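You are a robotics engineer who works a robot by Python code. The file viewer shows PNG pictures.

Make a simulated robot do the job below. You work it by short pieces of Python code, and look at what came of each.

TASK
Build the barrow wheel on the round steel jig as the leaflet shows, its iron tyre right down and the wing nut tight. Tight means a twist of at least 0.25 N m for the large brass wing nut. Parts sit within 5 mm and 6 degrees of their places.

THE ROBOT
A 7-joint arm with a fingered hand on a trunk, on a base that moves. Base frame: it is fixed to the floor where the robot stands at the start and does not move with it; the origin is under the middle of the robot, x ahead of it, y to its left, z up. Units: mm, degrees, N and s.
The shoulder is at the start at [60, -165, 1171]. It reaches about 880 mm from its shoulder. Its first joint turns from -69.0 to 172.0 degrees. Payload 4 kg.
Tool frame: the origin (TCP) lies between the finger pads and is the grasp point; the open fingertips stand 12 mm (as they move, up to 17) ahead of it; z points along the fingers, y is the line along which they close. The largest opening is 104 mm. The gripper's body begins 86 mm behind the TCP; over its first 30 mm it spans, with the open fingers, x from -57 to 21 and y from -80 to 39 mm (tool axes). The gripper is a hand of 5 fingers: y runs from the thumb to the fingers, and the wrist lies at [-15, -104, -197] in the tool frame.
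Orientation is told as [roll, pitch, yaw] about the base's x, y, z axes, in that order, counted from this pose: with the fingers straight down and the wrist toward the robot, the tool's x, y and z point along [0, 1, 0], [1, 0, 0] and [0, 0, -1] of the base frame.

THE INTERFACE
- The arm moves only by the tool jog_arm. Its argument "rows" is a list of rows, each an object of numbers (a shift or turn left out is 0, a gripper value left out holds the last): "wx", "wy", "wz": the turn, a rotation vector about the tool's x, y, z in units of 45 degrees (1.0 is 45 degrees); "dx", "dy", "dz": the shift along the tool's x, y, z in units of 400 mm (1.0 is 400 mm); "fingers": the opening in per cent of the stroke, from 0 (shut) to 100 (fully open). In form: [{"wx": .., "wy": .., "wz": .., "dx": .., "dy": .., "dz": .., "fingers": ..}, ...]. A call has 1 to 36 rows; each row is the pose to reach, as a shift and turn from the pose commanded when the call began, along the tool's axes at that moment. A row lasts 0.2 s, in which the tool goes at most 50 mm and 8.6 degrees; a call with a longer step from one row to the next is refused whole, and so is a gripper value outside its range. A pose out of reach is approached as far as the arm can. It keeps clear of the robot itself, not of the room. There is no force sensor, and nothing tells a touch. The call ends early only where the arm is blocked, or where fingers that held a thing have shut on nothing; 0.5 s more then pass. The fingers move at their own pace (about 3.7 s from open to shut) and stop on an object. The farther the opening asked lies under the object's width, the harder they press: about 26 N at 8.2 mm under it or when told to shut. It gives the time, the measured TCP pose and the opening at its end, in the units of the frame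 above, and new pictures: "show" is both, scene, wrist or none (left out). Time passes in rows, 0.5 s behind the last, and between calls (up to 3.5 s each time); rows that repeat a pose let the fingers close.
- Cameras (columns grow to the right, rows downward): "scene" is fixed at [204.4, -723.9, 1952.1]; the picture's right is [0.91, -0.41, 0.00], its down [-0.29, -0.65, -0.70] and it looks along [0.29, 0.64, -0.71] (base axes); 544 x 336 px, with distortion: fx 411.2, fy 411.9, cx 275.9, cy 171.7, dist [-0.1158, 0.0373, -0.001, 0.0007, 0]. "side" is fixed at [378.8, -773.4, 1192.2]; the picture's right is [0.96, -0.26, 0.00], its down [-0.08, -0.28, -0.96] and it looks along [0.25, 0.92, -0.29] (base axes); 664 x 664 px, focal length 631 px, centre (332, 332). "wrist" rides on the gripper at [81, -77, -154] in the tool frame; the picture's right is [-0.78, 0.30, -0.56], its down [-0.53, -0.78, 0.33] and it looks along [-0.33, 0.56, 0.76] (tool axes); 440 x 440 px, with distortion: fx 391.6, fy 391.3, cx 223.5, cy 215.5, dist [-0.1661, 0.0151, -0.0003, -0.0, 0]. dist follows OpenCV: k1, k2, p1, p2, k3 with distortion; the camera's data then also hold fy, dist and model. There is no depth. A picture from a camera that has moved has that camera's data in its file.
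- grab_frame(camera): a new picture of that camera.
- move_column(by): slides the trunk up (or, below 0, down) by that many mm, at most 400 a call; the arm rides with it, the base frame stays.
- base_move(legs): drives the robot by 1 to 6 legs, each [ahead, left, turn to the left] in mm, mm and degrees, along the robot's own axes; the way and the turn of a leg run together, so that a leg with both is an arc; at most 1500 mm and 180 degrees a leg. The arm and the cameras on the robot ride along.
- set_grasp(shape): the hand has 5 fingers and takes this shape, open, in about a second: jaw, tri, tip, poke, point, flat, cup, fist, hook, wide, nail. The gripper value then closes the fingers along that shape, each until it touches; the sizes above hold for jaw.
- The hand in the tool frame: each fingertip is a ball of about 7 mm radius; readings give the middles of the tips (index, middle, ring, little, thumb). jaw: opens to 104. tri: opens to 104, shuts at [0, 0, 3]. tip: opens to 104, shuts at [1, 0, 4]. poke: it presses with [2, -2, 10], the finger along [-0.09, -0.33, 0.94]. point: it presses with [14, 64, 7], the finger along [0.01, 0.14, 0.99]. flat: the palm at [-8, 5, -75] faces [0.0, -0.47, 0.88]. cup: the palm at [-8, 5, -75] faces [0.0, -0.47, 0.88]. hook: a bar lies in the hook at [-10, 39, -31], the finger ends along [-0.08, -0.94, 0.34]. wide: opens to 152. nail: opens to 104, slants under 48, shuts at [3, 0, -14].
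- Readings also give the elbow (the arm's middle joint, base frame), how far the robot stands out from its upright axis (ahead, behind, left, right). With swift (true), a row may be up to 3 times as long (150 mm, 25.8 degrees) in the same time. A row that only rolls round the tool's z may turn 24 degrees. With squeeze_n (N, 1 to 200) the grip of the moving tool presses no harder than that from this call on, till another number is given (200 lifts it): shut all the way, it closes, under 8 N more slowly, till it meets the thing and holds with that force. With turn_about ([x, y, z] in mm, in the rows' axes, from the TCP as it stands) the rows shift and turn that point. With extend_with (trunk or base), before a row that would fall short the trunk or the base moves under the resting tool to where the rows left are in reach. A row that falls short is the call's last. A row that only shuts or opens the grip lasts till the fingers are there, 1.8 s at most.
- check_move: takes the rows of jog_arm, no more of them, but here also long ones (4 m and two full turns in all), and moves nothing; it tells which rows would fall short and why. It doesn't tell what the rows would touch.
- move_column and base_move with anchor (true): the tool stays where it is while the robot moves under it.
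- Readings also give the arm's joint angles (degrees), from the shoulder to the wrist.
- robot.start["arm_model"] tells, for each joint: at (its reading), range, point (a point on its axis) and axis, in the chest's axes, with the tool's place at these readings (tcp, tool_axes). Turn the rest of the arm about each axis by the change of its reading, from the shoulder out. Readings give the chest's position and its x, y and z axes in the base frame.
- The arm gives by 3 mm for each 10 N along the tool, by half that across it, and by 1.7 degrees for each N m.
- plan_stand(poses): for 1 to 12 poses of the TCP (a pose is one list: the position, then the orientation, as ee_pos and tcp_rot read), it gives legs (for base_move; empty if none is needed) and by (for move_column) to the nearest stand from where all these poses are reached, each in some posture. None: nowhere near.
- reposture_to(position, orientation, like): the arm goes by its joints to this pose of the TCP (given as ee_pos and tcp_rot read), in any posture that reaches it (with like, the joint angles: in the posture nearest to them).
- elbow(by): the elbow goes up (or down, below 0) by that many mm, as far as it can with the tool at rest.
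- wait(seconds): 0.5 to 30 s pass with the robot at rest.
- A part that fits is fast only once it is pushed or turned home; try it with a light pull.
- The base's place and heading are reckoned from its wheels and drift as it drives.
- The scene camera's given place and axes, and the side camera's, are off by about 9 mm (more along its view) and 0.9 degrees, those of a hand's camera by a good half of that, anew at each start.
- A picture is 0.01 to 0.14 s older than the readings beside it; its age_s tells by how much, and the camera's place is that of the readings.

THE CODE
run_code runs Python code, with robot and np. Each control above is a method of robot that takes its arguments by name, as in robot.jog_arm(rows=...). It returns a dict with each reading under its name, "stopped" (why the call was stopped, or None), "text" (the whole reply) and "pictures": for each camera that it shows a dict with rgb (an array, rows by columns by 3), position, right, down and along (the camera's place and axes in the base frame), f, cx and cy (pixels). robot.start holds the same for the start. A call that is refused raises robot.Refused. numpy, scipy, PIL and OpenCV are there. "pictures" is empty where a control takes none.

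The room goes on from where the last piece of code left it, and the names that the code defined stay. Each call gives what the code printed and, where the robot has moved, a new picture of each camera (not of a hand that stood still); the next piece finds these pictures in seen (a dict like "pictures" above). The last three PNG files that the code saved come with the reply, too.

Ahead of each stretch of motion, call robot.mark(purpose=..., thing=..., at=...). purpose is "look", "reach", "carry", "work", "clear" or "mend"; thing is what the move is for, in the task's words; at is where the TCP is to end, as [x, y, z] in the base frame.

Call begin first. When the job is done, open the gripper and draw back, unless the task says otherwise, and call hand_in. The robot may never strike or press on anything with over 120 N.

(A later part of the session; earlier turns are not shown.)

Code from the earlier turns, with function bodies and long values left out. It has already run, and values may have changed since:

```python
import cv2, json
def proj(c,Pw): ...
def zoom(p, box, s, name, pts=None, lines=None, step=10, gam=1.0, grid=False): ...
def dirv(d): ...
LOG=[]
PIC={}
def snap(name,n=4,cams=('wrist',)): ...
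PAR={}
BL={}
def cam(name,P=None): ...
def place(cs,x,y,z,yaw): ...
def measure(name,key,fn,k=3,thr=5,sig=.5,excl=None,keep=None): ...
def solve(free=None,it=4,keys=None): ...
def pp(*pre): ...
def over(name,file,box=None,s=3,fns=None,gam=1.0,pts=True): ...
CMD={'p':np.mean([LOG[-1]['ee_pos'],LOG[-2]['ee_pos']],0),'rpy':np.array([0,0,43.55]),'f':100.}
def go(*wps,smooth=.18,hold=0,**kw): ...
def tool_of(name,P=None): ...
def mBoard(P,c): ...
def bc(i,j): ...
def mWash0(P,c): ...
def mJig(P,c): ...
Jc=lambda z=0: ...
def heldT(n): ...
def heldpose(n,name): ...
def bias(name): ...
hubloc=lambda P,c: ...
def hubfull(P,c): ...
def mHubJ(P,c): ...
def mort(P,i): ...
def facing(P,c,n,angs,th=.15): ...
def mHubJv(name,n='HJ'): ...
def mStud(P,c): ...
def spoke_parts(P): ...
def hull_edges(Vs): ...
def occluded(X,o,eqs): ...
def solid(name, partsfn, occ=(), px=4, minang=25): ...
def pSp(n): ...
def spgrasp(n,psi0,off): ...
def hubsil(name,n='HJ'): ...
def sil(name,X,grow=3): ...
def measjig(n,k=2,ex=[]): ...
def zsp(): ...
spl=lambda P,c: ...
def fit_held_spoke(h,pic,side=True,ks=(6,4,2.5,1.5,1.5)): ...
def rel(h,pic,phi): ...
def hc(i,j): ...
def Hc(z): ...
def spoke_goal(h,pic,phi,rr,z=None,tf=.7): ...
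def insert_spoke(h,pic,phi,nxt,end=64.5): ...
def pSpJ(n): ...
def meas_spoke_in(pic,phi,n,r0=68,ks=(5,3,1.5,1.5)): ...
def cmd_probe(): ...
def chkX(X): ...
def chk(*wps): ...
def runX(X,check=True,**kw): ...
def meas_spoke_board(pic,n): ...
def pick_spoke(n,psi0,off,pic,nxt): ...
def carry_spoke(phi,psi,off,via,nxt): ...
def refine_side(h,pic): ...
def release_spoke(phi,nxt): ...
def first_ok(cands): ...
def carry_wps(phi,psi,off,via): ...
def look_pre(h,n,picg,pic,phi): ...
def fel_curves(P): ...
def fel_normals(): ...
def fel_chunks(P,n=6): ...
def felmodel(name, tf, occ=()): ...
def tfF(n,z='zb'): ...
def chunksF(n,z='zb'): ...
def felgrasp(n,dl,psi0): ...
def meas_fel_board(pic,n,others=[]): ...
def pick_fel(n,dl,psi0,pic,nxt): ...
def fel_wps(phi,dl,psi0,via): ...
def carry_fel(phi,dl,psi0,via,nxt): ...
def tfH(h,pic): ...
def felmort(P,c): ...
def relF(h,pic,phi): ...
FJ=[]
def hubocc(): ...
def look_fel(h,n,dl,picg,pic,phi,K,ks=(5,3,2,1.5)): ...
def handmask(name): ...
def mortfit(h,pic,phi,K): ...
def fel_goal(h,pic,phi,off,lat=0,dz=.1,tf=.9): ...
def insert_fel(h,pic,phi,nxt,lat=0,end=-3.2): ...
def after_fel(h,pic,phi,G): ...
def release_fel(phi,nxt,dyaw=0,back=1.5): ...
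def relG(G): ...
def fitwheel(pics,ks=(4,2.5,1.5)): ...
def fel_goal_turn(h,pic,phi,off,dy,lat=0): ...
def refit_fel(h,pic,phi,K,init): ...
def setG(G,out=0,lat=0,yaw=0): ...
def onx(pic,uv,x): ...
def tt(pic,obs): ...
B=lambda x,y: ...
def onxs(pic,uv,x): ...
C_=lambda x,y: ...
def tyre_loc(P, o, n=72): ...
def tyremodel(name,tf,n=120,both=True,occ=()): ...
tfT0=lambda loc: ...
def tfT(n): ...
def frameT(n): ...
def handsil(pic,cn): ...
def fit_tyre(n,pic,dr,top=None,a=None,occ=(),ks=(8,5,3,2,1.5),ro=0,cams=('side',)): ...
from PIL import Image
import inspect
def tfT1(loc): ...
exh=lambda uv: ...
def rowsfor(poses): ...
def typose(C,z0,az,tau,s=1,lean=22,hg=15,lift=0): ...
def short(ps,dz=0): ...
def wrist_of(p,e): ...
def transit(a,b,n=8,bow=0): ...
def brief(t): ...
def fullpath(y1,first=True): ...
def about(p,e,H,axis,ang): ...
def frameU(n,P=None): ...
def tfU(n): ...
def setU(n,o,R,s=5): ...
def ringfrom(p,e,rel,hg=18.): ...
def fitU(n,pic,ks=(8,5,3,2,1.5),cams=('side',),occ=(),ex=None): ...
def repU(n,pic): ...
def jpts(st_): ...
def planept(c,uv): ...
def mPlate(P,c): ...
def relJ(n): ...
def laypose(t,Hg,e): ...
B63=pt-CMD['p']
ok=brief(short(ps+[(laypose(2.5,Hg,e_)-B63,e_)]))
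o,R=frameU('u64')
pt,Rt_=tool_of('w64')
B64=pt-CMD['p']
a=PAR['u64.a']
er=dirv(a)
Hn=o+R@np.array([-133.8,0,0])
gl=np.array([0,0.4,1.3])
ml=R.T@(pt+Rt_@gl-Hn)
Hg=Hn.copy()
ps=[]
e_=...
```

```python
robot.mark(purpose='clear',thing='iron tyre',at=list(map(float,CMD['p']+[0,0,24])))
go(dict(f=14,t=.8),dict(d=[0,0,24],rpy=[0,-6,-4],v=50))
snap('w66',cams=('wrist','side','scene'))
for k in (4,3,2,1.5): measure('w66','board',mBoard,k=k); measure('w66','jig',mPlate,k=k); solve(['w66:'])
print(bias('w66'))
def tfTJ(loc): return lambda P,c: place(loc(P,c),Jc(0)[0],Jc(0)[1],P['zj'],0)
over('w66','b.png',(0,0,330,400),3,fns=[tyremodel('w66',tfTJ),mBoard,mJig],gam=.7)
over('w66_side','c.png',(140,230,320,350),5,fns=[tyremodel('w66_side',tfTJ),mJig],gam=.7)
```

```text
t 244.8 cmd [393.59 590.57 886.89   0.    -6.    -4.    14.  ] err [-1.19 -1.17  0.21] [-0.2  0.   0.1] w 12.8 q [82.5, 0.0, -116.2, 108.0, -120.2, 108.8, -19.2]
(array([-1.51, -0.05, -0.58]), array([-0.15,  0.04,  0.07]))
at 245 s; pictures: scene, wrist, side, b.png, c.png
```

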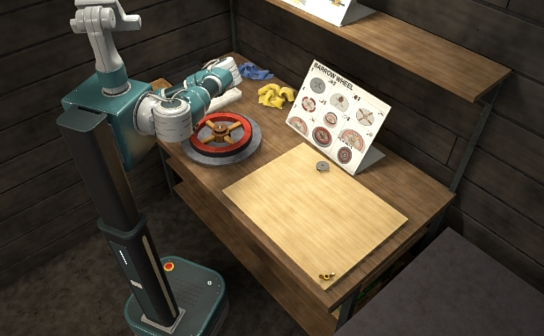

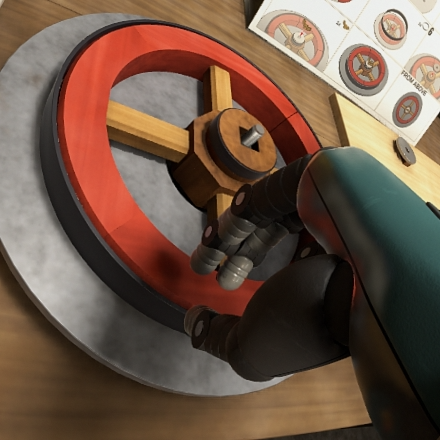

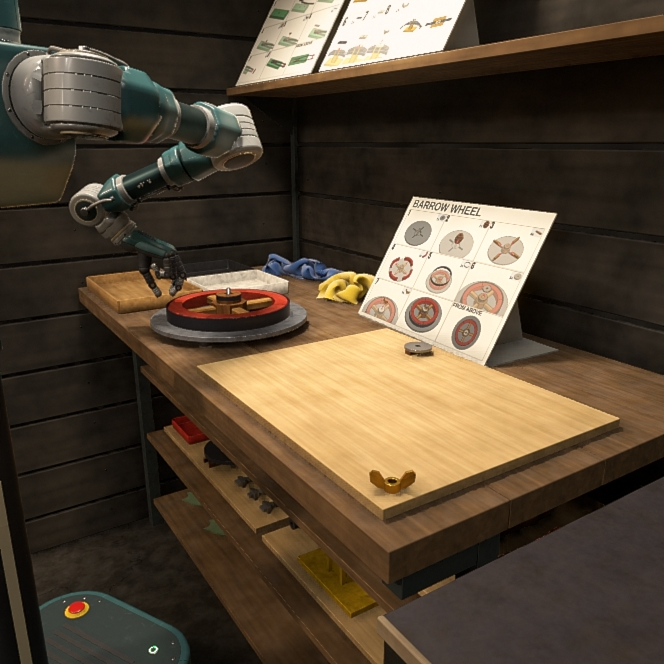

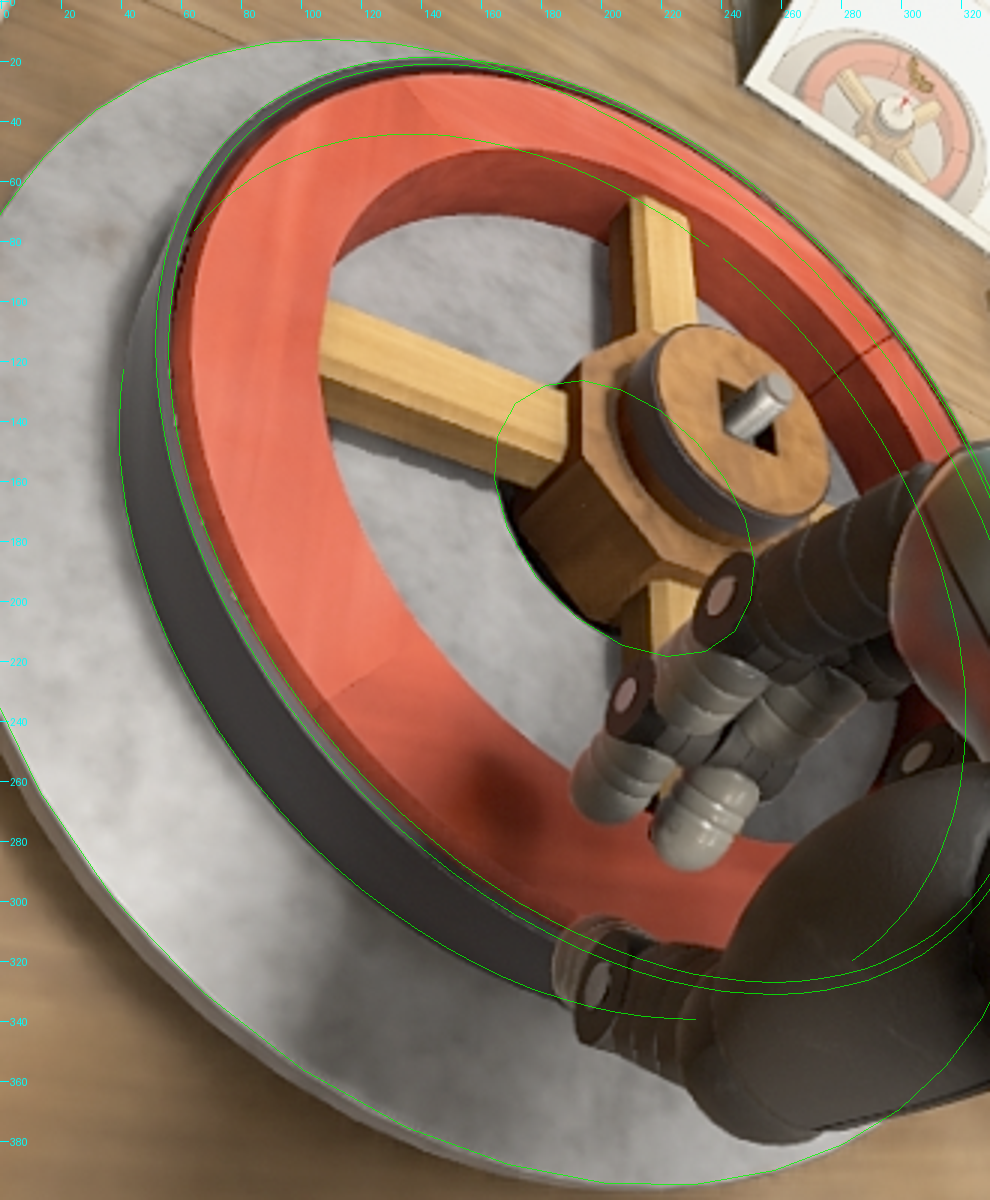

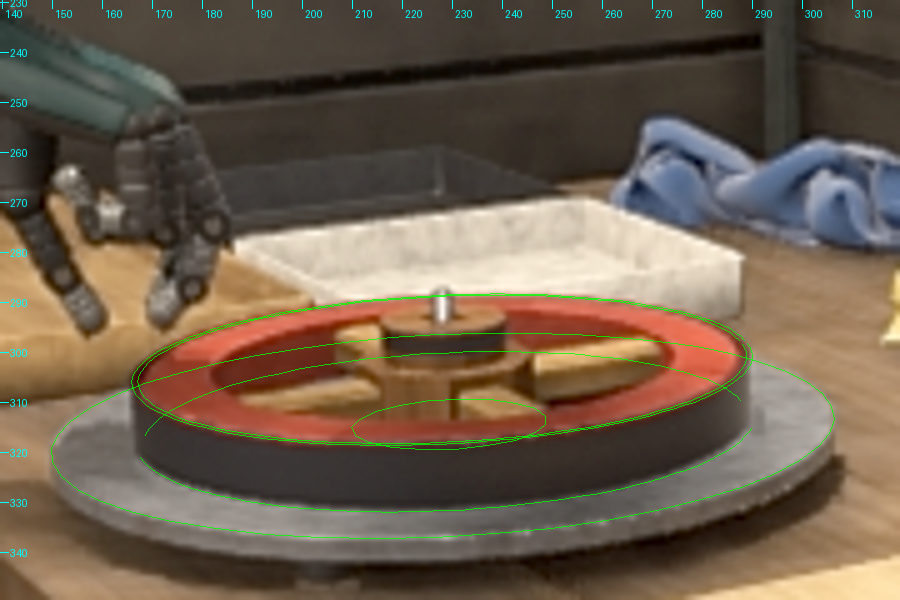

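```python
print({k:round(v,2) for k,v in PAR.items() if k.startswith('W0') or k.startswith('wa') or 'stud' in k.lower() or k.startswith('st') or k.startswith('L.nut') or k.startswith('hub')})
Wc=np.array([PAR['W0.x'],PAR['W0.y'],PAR['zb']+10])
def views(X,half=45,maxn=12):
    out=[]
    for n in PIC:
        try: c=cam(n)
        except Exception: continue
        d=(X-c['position'])@np.array(c['along'])
        if d<50: continue
        Rr=np.array([c['right'],c['down'],c['along']])@(X-c['position'])
        if abs(Rr[0]/Rr[2])>.7 or abs(Rr[1]/Rr[2])>.7: continue
        q=proj(c,X[None])[0]; h,w=PIC[n]['rgb'].shape[:2]
        if 10<q[0]<w-10 and 10<q[1]<h-10: out.append((d/c['f'],n,q))
    return sorted(out,key=lambda t:t[0])
def sheet(X,names,file,half=45,S=300,gam=.8):
    ims=[]
    for n in names:
        c=cam(n); q=proj(c,X[None])[0]; r=half*c['f']/((X-c['position'])@np.array(c['along']))
        M=np.array([[S/2/r,0,S/2-q[0]*S/2/r],[0,S/2/r,S/2-q[1]*S/2/r]])
        im=cv2.warpAffine(PIC[n]['rgb'],M,(S,S),flags=cv2.INTER_CUBIC); im=(255*(im/255.)**gam).astype(np.uint8)
        cv2.putText(im,n,(4,16),0,.5,(0,255,255),1); ims.append(im)
    while len(ims)%4: ims.append(ims[0]*0)
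    Image.fromarray(np.concatenate([np.concatenate(ims[i:i+4],1) for i in range(0,len(ims),4)])).save(file)
vs=views(Wc); print([(round(a_,2),n,np.round(q).tolist()) for a_,n,q in vs if '_' not in n])
sheet(Wc,[n for a_,n,q in vs if '_' not in n and not (q[0]>290 and q[1]>150)][:11]+['w66_side'],'a.png')
Nc=np.array([608,-187,PAR['zb']+12])
vn=views(Nc); print([(round(a_,2),n,np.round(q).tolist()) for a_,n,q in vn if '_' not in n])
sheet(Nc,[n for a_,n,q in vn if '_' not in n][:10]+['w66_side','w66_scene'],'b.png')
```

```text
{'hub.h': np.float64(68.4), 'hub.r': np.float64(26.78), 'hub.a': np.float64(8.67), 'W0.x': np.float64(828.05), 'W0.y': np.float64(247.72), 'W0.h': np.float64(12.96), 'wa.r': np.float64(25.75), 'wa.i': np.float64(5.55), 'L.stud.x': np.float64(523.1), 'L.stud.y': np.float64(574.47), 'L.stud.z': np.float64(888.23), 'L.nut.x': np.float64(603.87), 'L.nut.y': np.float64(-185.36), 'L.nut.z': np.float64(824.94), 'hub.f': np.float64(36.08), 'hub.g': np.float64(36.07), 'hub.s': np.float64(50.56), 'st.h': np.float64(60.72), 'st.r': np.float64(4.0)}
[(np.float64(0.71), 'w39', [116.0, 14.0]), (np.float64(0.71), 'w3', [251.0, 279.0]), (np.float64(0.81), 'w2', [215.0, 297.0]), (np.float64(1.22), 'w61', [302.0, 142.0]), (np.float64(1.27), 'w1', [206.0, 348.0]), (np.float64(1.3), 'w5', [373.0, 65.0]), (np.float64(1.39), 'w6', [348.0, 83.0]), (np.float64(1.48), 'w4', [285.0, 78.0]), (np.float64(1.6), 'w66', [405.0, 151.0]), (np.float64(1.61), 'w63', [393.0, 161.0]), (np.float64(1.65), 'w64', [389.0, 163.0]), (np.float64(1.65), 'w65', [390.0, 163.0])]
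[(np.float64(0.57), 'w20', [344.0, 369.0]), (np.float64(0.64), 'w19', [295.0, 368.0]), (np.float64(0.66), 'w52', [429.0, 387.0]), (np.float64(0.75), 'w51', [397.0, 365.0]), (np.float64(0.76), 'w54', [397.0, 358.0]), (np.float64(0.76), 'w53', [397.0, 358.0]), (np.float64(0.76), 'w55', [396.0, 357.0]), (np.float64(0.77), 'w56', [396.0, 348.0]), (np.float64(0.96), 'w57', [352.0, 298.0]), (np.float64(1.16), 'w34', [311.0, 22.0]), (np.float64(1.19), 'w0', [42.0, 137.0]), (np.float64(1.24), 'w60', [342.0, 164.0]), (np.float64(1.27), 'w59', [332.0, 174.0]), (np.float64(1.31), 'w58', [313.0, 189.0]), (np.float64(1.35), 'w13', [335.0, 117.0]), (np.float64(1.87), 'w18', [398.0, 13.0])]
at 245 s; pictures: a.png, b.png
```

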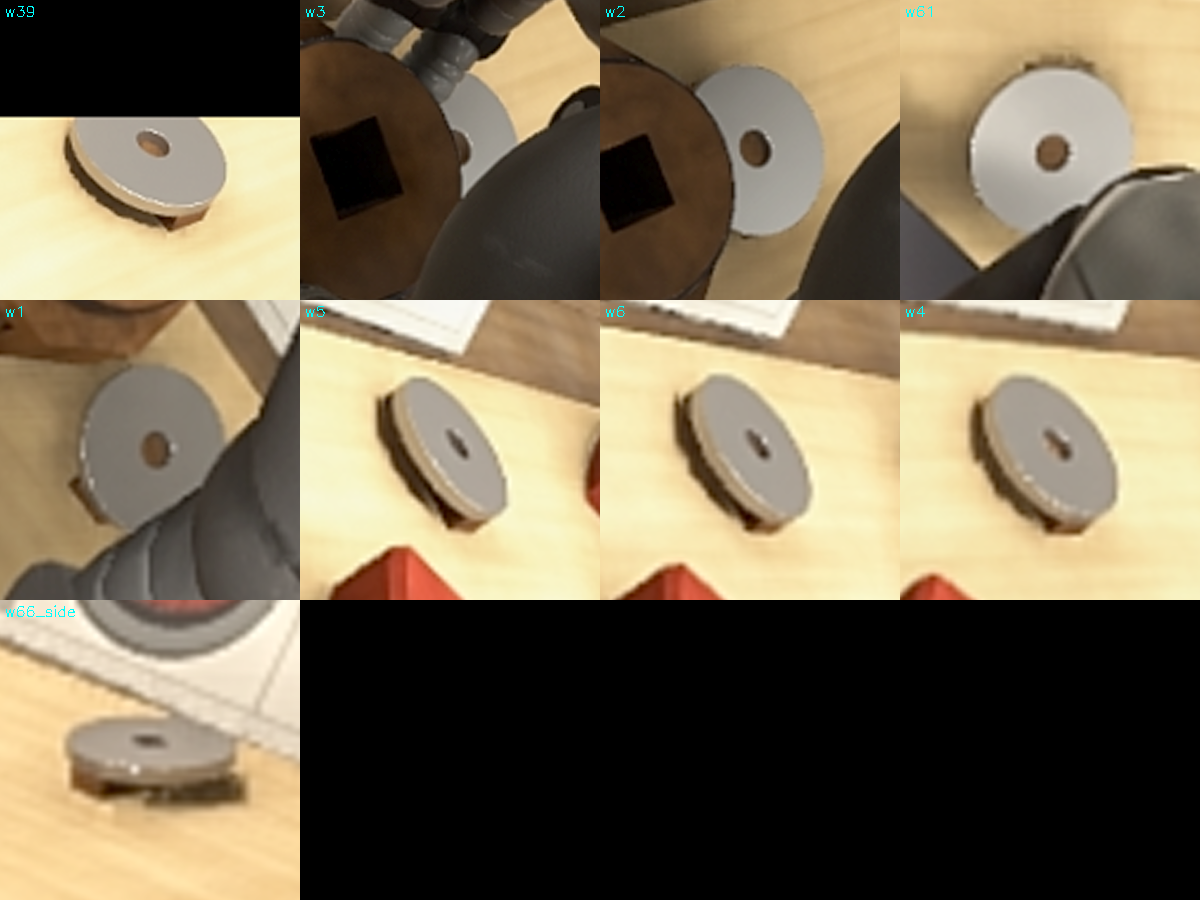

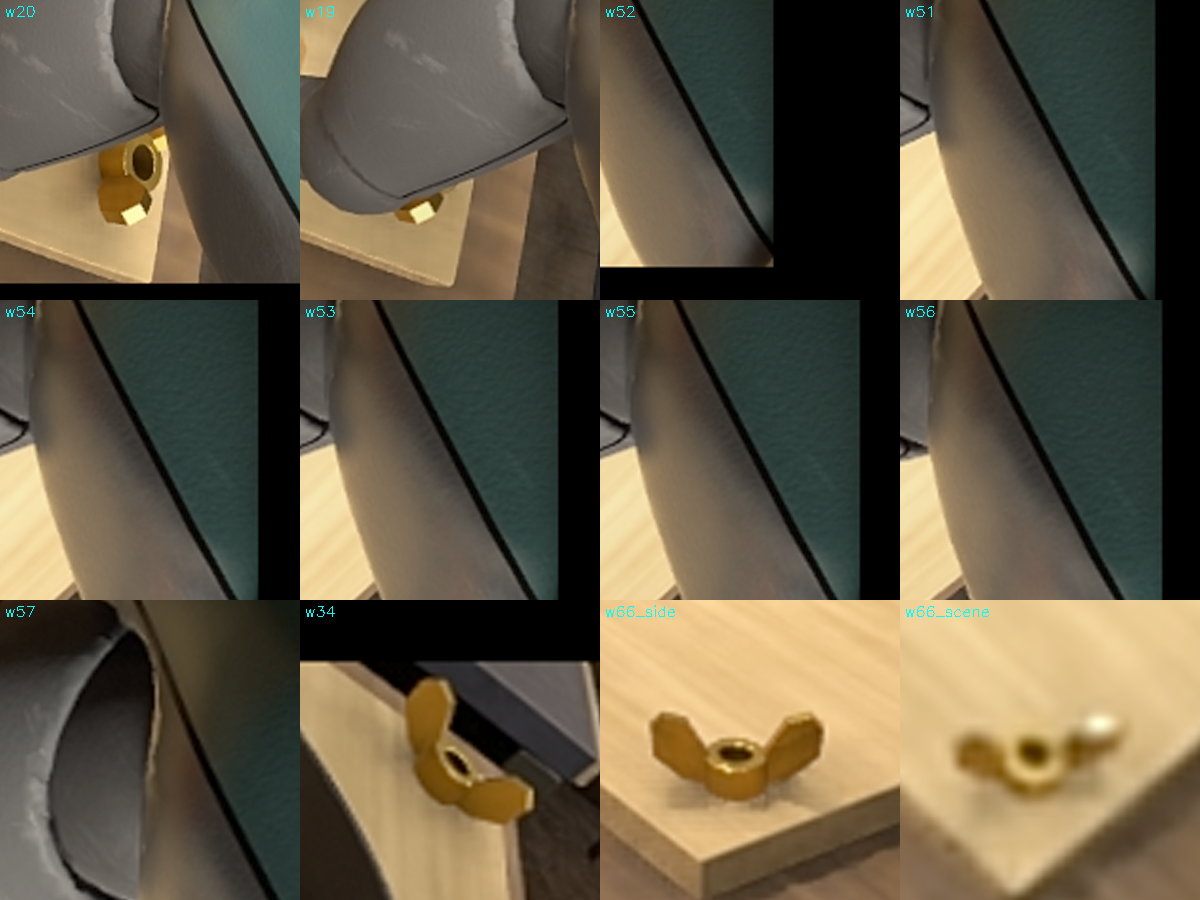

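```python
seenw=set()
for r_ in LOG:
    if r_.get('shape')=='tri' and round(r_['gripper_width']/4) not in seenw:
        seenw.add(round(r_['gripper_width']/4)); print(r_['gripper_width'],r_.get('cmd',[0]*7)[6],np.array(r_['fingertips'])[[0,1,4]].tolist())
YW=-50
gw=np.array([PAR['W0.x'],PAR['W0.y'],PAR['zb']+10.5+5])
robot.mark(purpose='reach',thing='washer',at=list(map(float,gw)))
go(dict(p=[430,560,912],rpy=[0,-3,-8],f=20,v=150),dict(p=[700,365,905],rpy=[0,0,-38],f=55),dict(p=gw+[0,0,32],rpy=[0,0,YW],f=62,v=160))
snap('w67',cams=('wrist','side','scene')); print(LOG[-1]['fingertips'])
```

```text
102.3 0 [[8.9, 58.1, 2.6], [-8.7, 59.1, 4.2], [0.3, -58.4, 2.2]]
82.2 78.0 [[7.5, 48.0, 3.4], [-9.0, 47.9, 4.2], [-0.2, -48.7, 2.7]]
47.2 40.0 [[9.3, 33.0, 4.0], [-8.8, 32.7, 4.1], [1.4, -30.9, 3.2]]
63.5 62.0 [[9.2, 40.0, 3.7], [-8.6, 38.7, 4.0], [0.1, -39.6, 3.3]]
39.0 37.0 [[9.0, 27.6, 3.7], [-9.3, 25.4, 3.3], [-0.3, -27.4, 2.9]]
19.4 8.0 [[7.9, 17.3, 4.5], [-7.8, 17.0, 3.2], [1.2, -14.4, 2.8]]
33.2 32.0 [[9.4, 24.1, 3.6], [-9.1, 22.8, 3.9], [-0.1, -24.9, 3.8]]
24.5 14.0 [[8.9, 20.1, 2.7], [-8.8, 20.2, 2.7], [0.2, -17.9, 1.7]]
26.1 14.0 [[8.8, 20.8, 3.7], [-8.1, 20.7, 2.4], [0.9, -16.7, 2.7]]
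9.3 0.0 [[7.6, 7.0, 2.7], [-8.1, 9.4, 2.1], [1.4, -10.0, 0.9]]
0.0 0.0 [[8.8, 6.4, 4.4], [-8.7, 5.2, 4.2], [1.0, -3.0, 3.1]]
4.3 0.0 [[11.4, 8.5, 3.5], [-5.0, 8.8, 2.3], [2.9, -4.8, 0.7]]
12.8 14.0 [[8.4, 13.9, 4.9], [-8.8, 15.6, 3.4], [-0.1, -15.8, 2.7]]
t 249.8 cmd [828.05 247.72 861.62   0.     0.   -50.    62.  ] err [-0.25 -0.22 -0.02] [-0.4  0.1  0.2] w 64.3 q [88.5, 66.7, -121.9, 88.5, -123.8, 77.2, -51.1]
[[8.8, 39.1, 4.0], [-8.3, 38.9, 3.9], [-25.7, -7.0, -55.2], [-35.7, -8.8, -62.7], [0.0, -40.4, 3.1]]
at 250 s; pictures: scene, wrist, side
```

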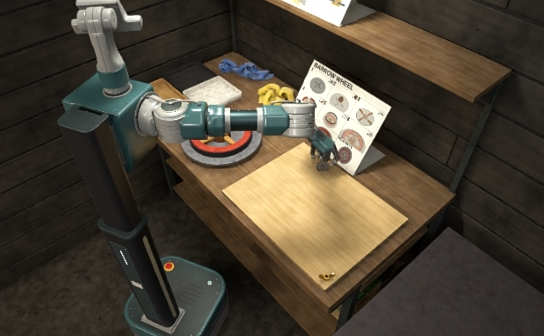

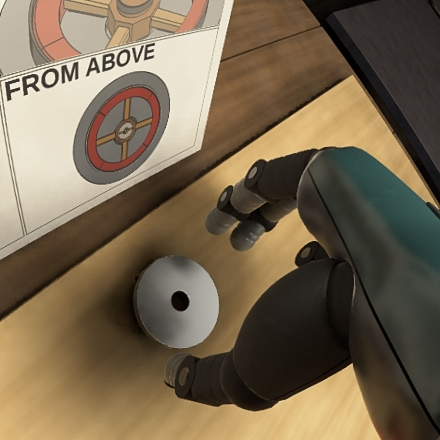

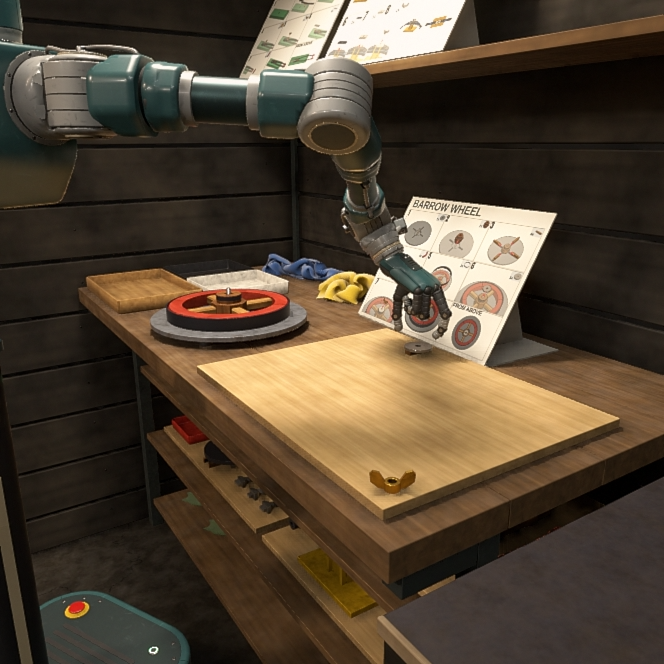

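```python
print([k for k in BL if 'W0' in k[1] or 'ash' in k[1]])
for k in (4,3,2,1.5):
    measure('w67','board',mBoard,k=k); measure('w67','wash',mWash0,k=k); solve(['w67:'])
for k in (2,1.5):
    for pic in ('w39','w61'): measure(pic,'wash',mWash0,k=k)
    solve(['w67:','w61:','W0.','wa.'])
pp('W0.'); pp('wa.'); print(bias('w67'))
def circ(x,y,z,r,n=48): t=np.linspace(0,2*np.pi,n+1); return np.c_[x+r*np.cos(t),y+r*np.sin(t),np.full(n+1,z)]
mWb=lambda P,c:[circ(P['W0.x'],P['W0.y'],P['zb']+P['W0.h']-5,r_) for r_ in (P['wa.r'],P['wa.i'])]
over('w67','a.png',(120,240,240,360),7,fns=[mWash0,mWb],gam=.6)
over('w39','b.png',(60,0,170,70),8,fns=[mWash0,mWb],gam=.8)
zoom(PIC['w67'],(120,240,240,360),7,'c.png',gam=.5)
```

```text
[('s0_scene', 'washer'), ('s0_side', 'washer'), ('w1', 'washer'), ('w2', 'washer'), ('w1', 'wash'), ('w2', 'wash'), ('w3', 'wash'), ('w4', 'washer'), ('w4', 'wash')]
W0.x=827.96(0.09)  W0.y=247.86(0.14)  W0.h=12.98(0.16)
wa.r=25.84(0.06)  wa.i=5.58(0.07)
(array([-1.9 ,  1.62, -0.65]), array([-0.33,  0.13,  0.21]))
at 250 s; pictures: a.png, b.png, c.png
```

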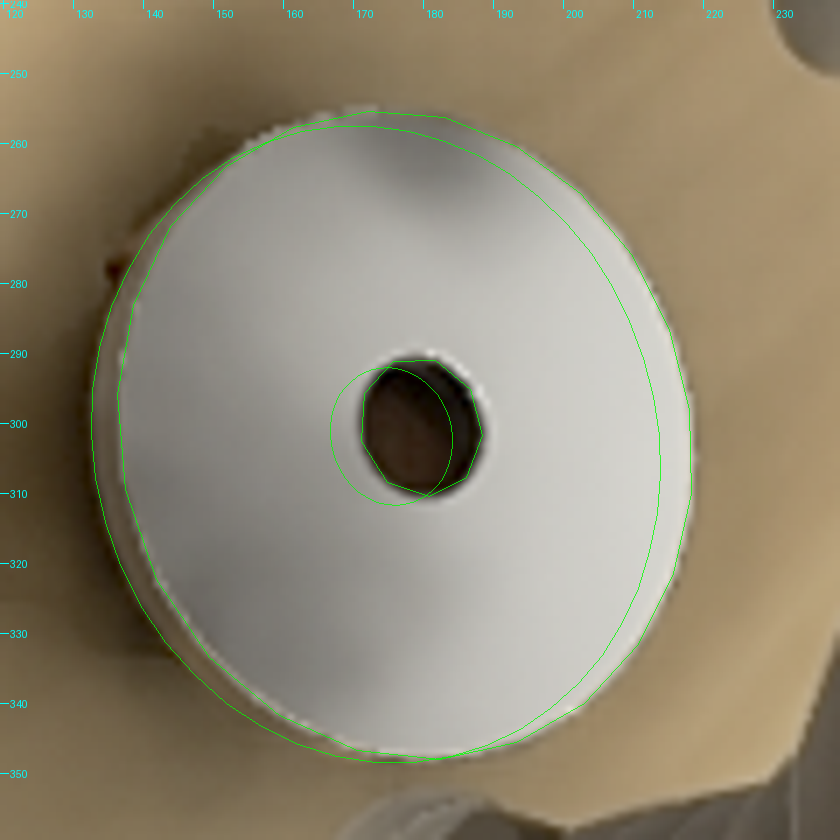

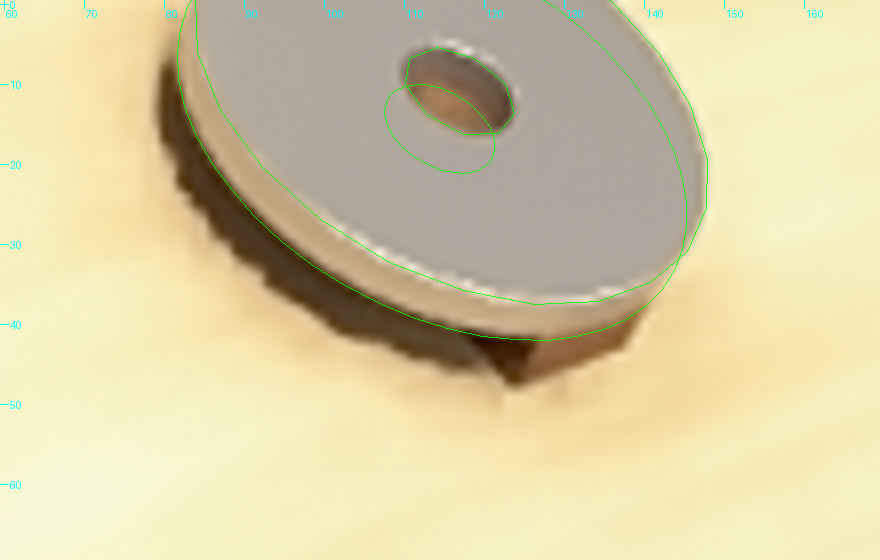

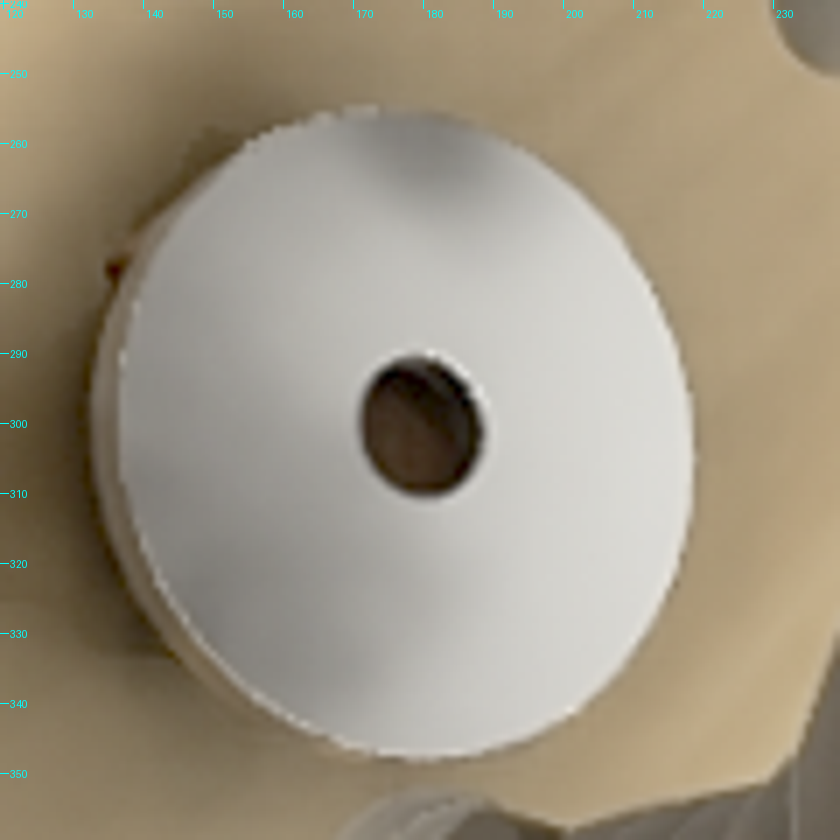

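```python
Bw=np.array([-1.6,1.4,-0.5])
gw=np.array([PAR['W0.x'],PAR['W0.y'],PAR['zb']+10.5+3.6])-1.0*dirv(YW)
go(dict(p=gw-Bw,f=58,v=60),dict(f=40),hold=2,squeeze_n=10)
snap('w68',cams=('wrist','side')); print(LOG[-1]['fingertips'])
if 45<LOG[-1]['gripper_width']<55:
    robot.mark(purpose='carry',thing='washer',at=list(map(float,Jc(882))))
    go(dict(d=[0,0,25],v=45))
    snap('w69',cams=('wrist','side')); print(LOG[-1]['fingertips'])
    zoom(PIC['w68'],(140,200,290,380),5,'a.png',gam=.7)
    zoom(PIC['w69'],(140,200,290,380),5,'b.png',gam=.7)
    zoom(PIC['w69_side'],(380,300,460,360),10,'c.png',gam=.7)
```

```text
t 253.4 cmd [828.92 247.23 828.72   0.     0.   -50.    40.  ] err [-0.72 -0.23  1.18] [-0.4  0.1  0.2] w 42.5 q [84.2, 64.1, -122.2, 84.8, -124.2, 73.4, -49.1]
[[9.3, 28.7, 4.0], [-8.7, 28.7, 4.0], [-25.2, -5.9, -65.8], [-37.4, -6.2, -69.6], [0.1, -29.7, 3.2]]
at 253 s; pictures: scene, wrist, side
```

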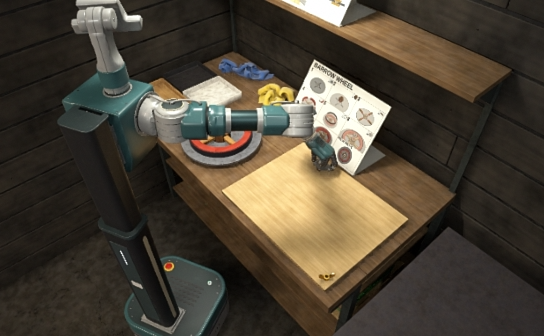

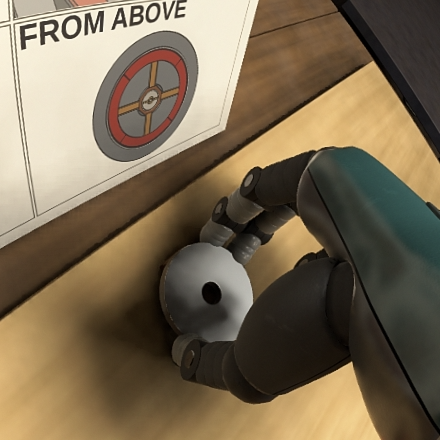

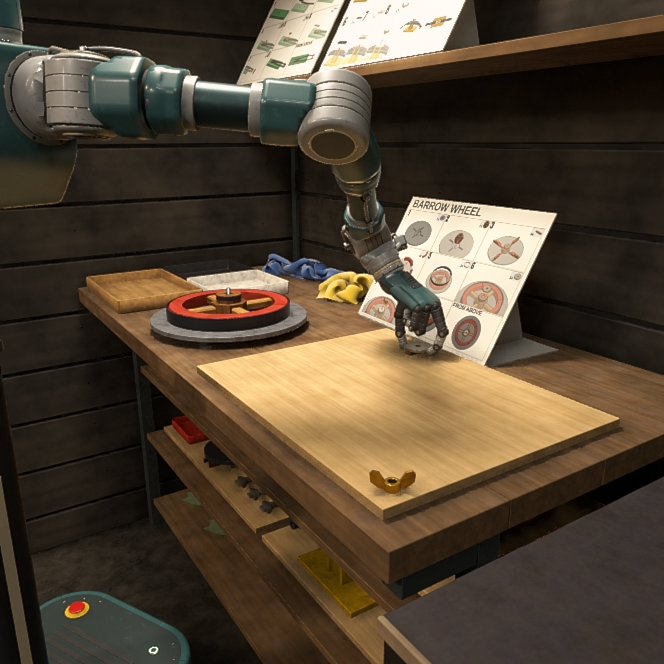

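```python
for k in (4,3,2,1.5): measure('w68','board',mBoard,k=k); solve(['w68:'])
print(bias('w68'))
def mTips(pic,r=7):
    pt,Rt=tool_of(pic); T_=np.array(PIC[pic]['state']['fingertips'])[[0,1,4]]@Rt.T+pt
    def fn(P,c):
        out=[]
        for X in T_:
            d=X-c['position']; d/=np.linalg.norm(d); e1=np.cross(d,[0,0,1.]); e1/=np.linalg.norm(e1); e2=np.cross(d,e1); t=np.linspace(0,2*np.pi,25)
            out.append(X+r*(np.cos(t)[:,None]*e1+np.sin(t)[:,None]*e2))
        return out
    return fn
over('w68','a.png',(140,200,290,380),5,fns=[mWash0,mWb,mTips('w68')],gam=.5)
zoom(PIC['w68'],(140,200,290,380),5,'b.png',gam=.5)
zoom(PIC['w68_side'],(380,310,460,370),12,'c.png',gam=.6)
```

```text
(array([-1.45,  0.62, -0.75]), array([-0.38,  0.14,  0.18]))
at 253 s; pictures: a.png, b.png, c.png
```

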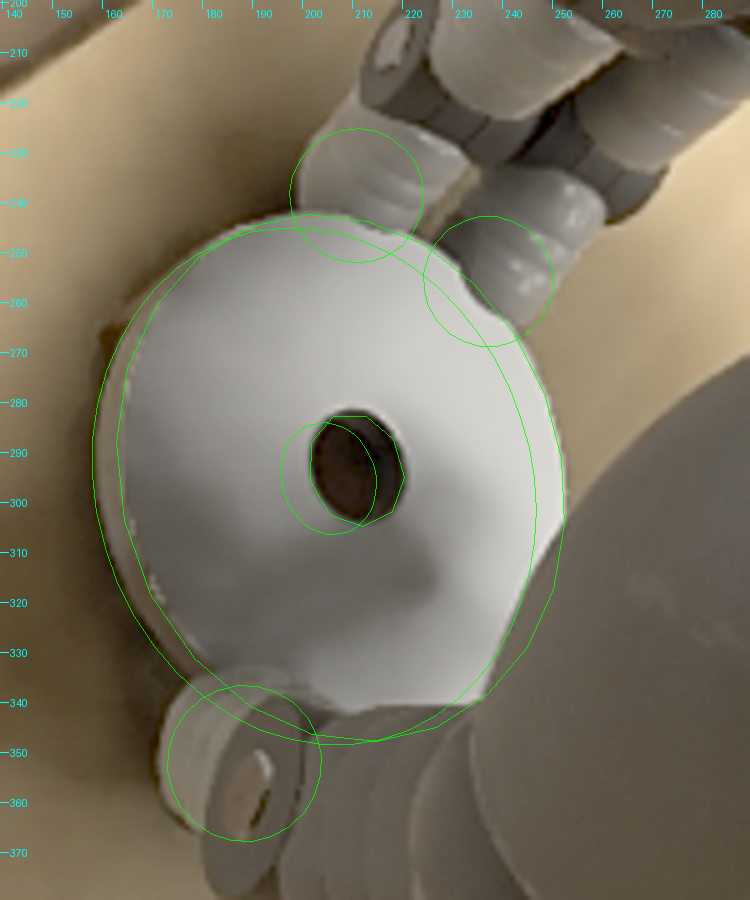

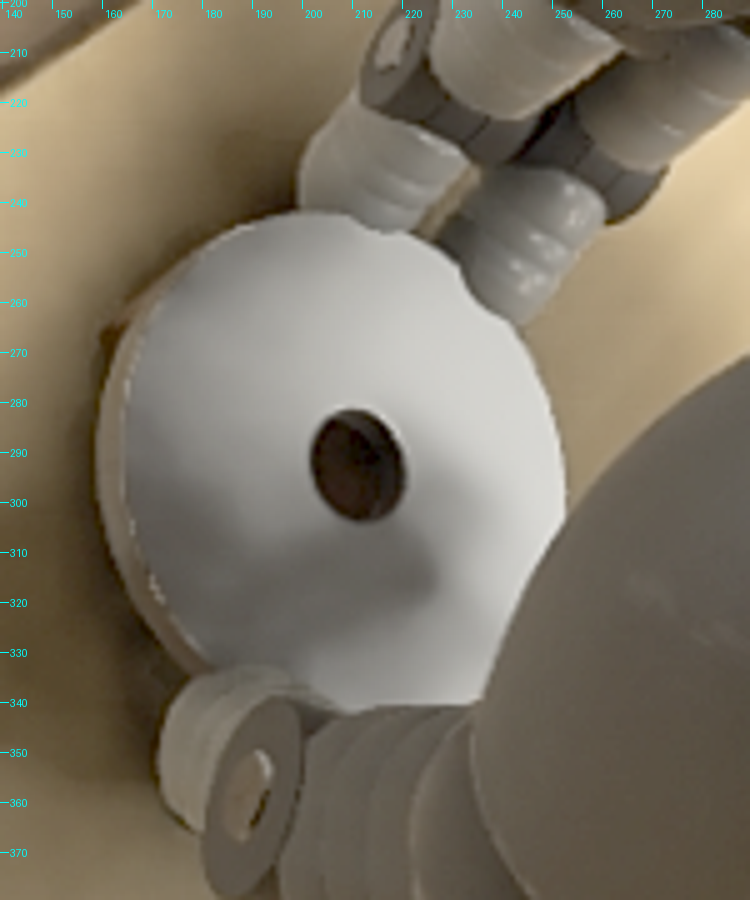

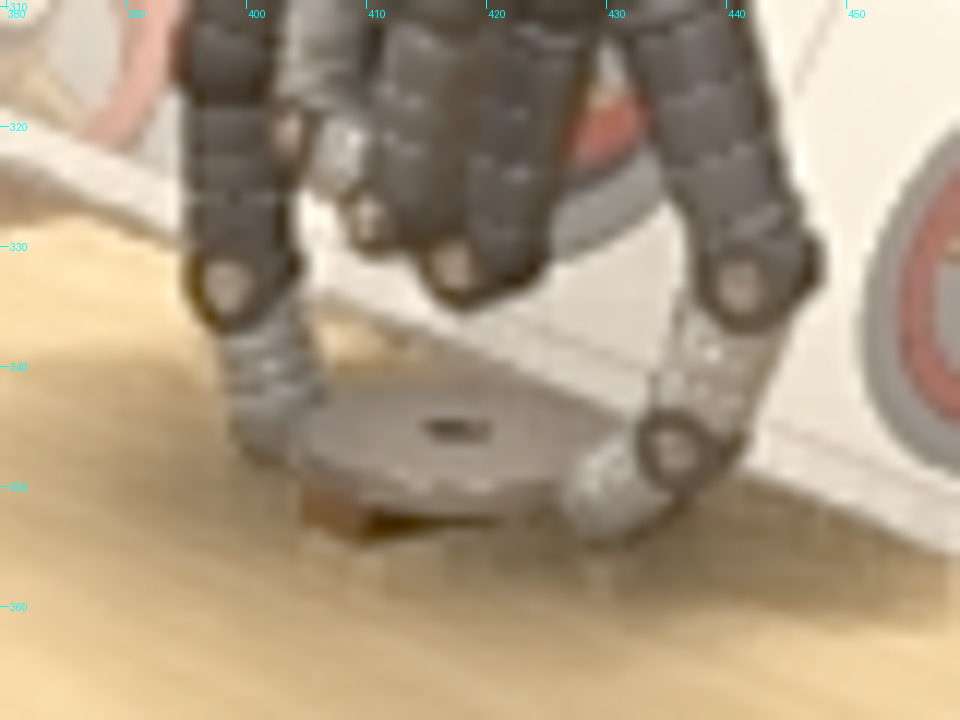

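```python
go(dict(f=32),hold=2,squeeze_n=10)
snap('w69',cams=('wrist','side')); print(LOG[-1]['fingertips'])
for k in (4,3,2,1.5): measure('w69','board',mBoard,k=k); solve(['w69:'])
over('w69','a.png',(140,200,290,380),5,fns=[mWash0,mWb,mTips('w69')],gam=.5)
zoom(PIC['w69_side'],(380,310,460,370),12,'c.png',gam=.6)
```

```text
t 255.1 cmd [828.92 247.23 828.72   0.     0.   -50.    32.  ] err [-0.62 -0.23  1.08] [-0.4  0.1  0.2] w 42.6 q [84.2, 64.1, -122.2, 84.8, -124.1, 73.4, -49.1]
[[8.5, 28.4, 3.6], [-8.7, 28.7, 4.0], [-25.3, -4.6, -65.1], [-37.2, -5.7, -71.4], [0.2, -29.4, 2.8]]
at 255 s; pictures: scene, wrist, side, a.png, c.png
```

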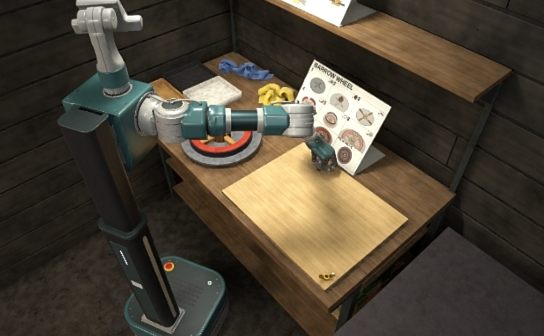

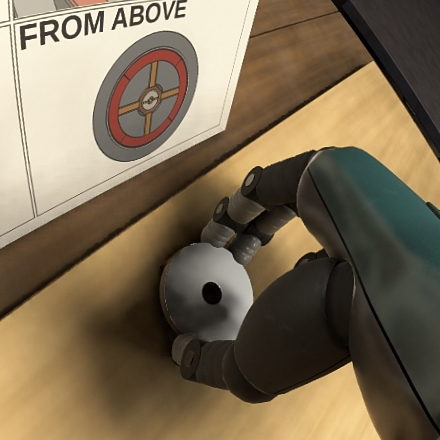

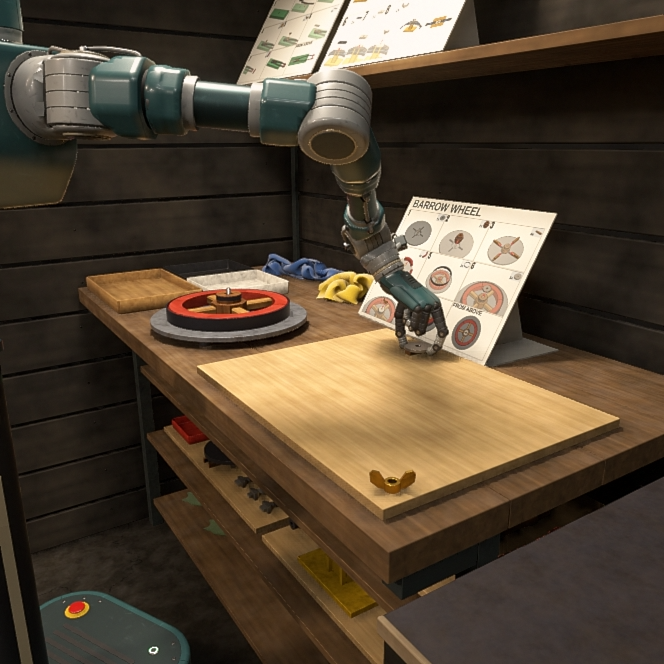

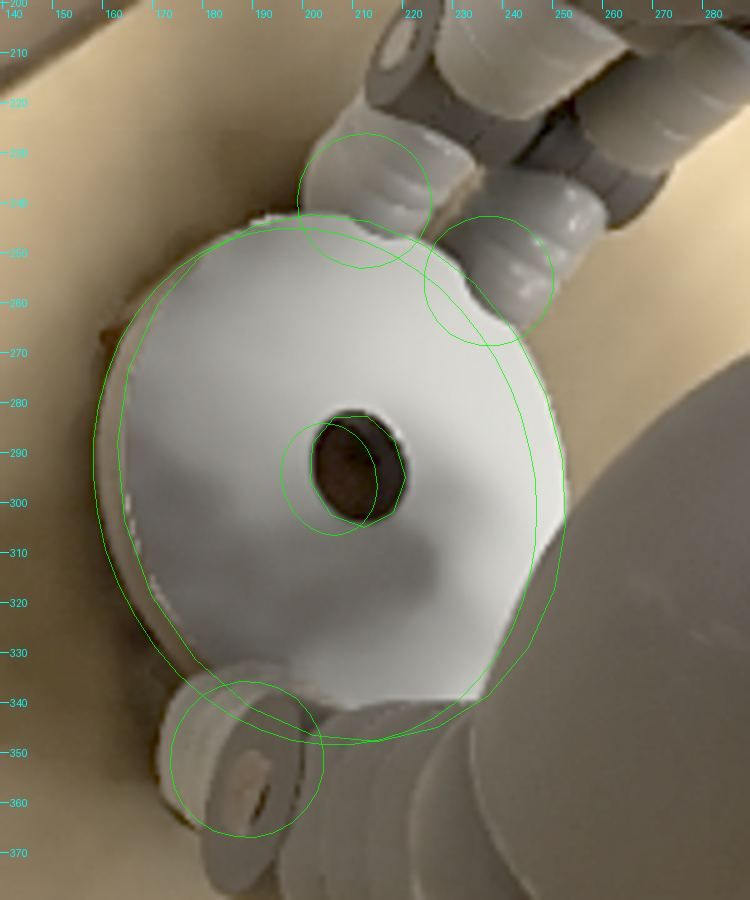

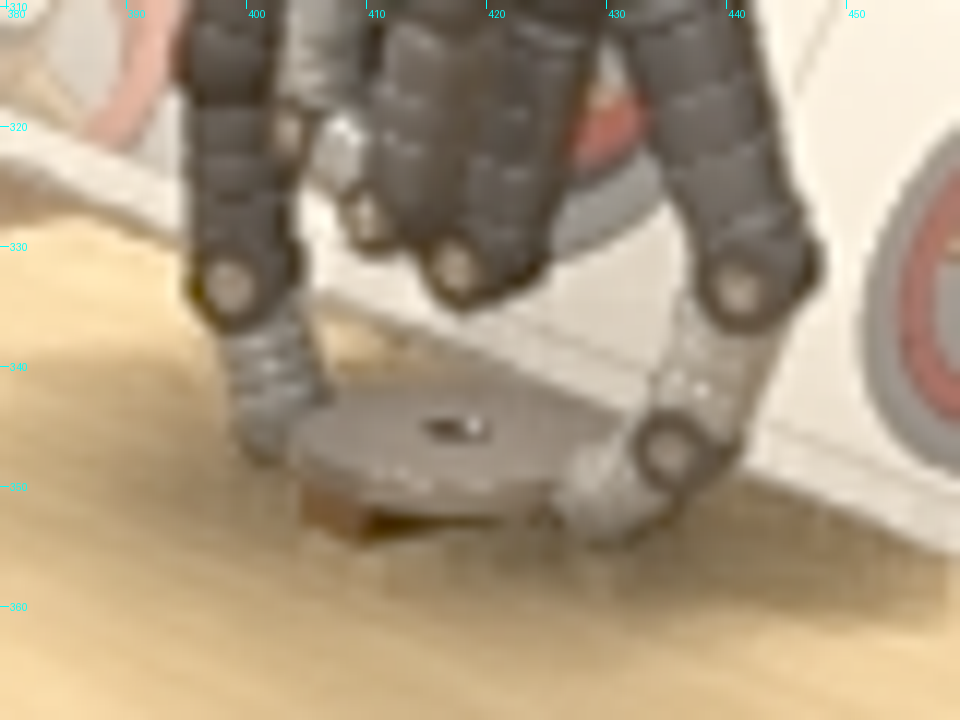

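```python
robot.mark(purpose='carry',thing='washer',at=list(map(float,Jc(882))))
YJ=-35
go(dict(d=[0,0,30],v=45),dict(p=[780,300,903],v=130),dict(p=Jc(903)-0.5*dirv(YJ)-np.array([-1,0.5,0]),rpy=[0,0,YJ],v=170))
snap('w70',cams=('wrist','side','scene')); print(LOG[-1]['fingertips'])
zoom(PIC['w70'],(110,200,290,380),5,'a.png',gam=.7)
zoom(PIC['w70_side'],(180,250,280,325),10,'c.png',gam=.7)
```

```text
t 259.9 cmd [527.33 580.93 903.     0.     0.   -35.    32.  ] err [ 0.77  0.57 -0.1 ] [-0.2  0.1 -0.3] w 42.4 q [87.2, 15.2, -113.1, 96.0, -107.1, 102.0, -17.6]
[[8.5, 28.4, 3.6], [-8.7, 28.7, 4.0], [-25.3, -4.6, -65.1], [-37.2, -5.7, -71.4], [0.2, -29.4, 2.8]]
at 260 s; pictures: scene, wrist, side, a.png, c.png
```

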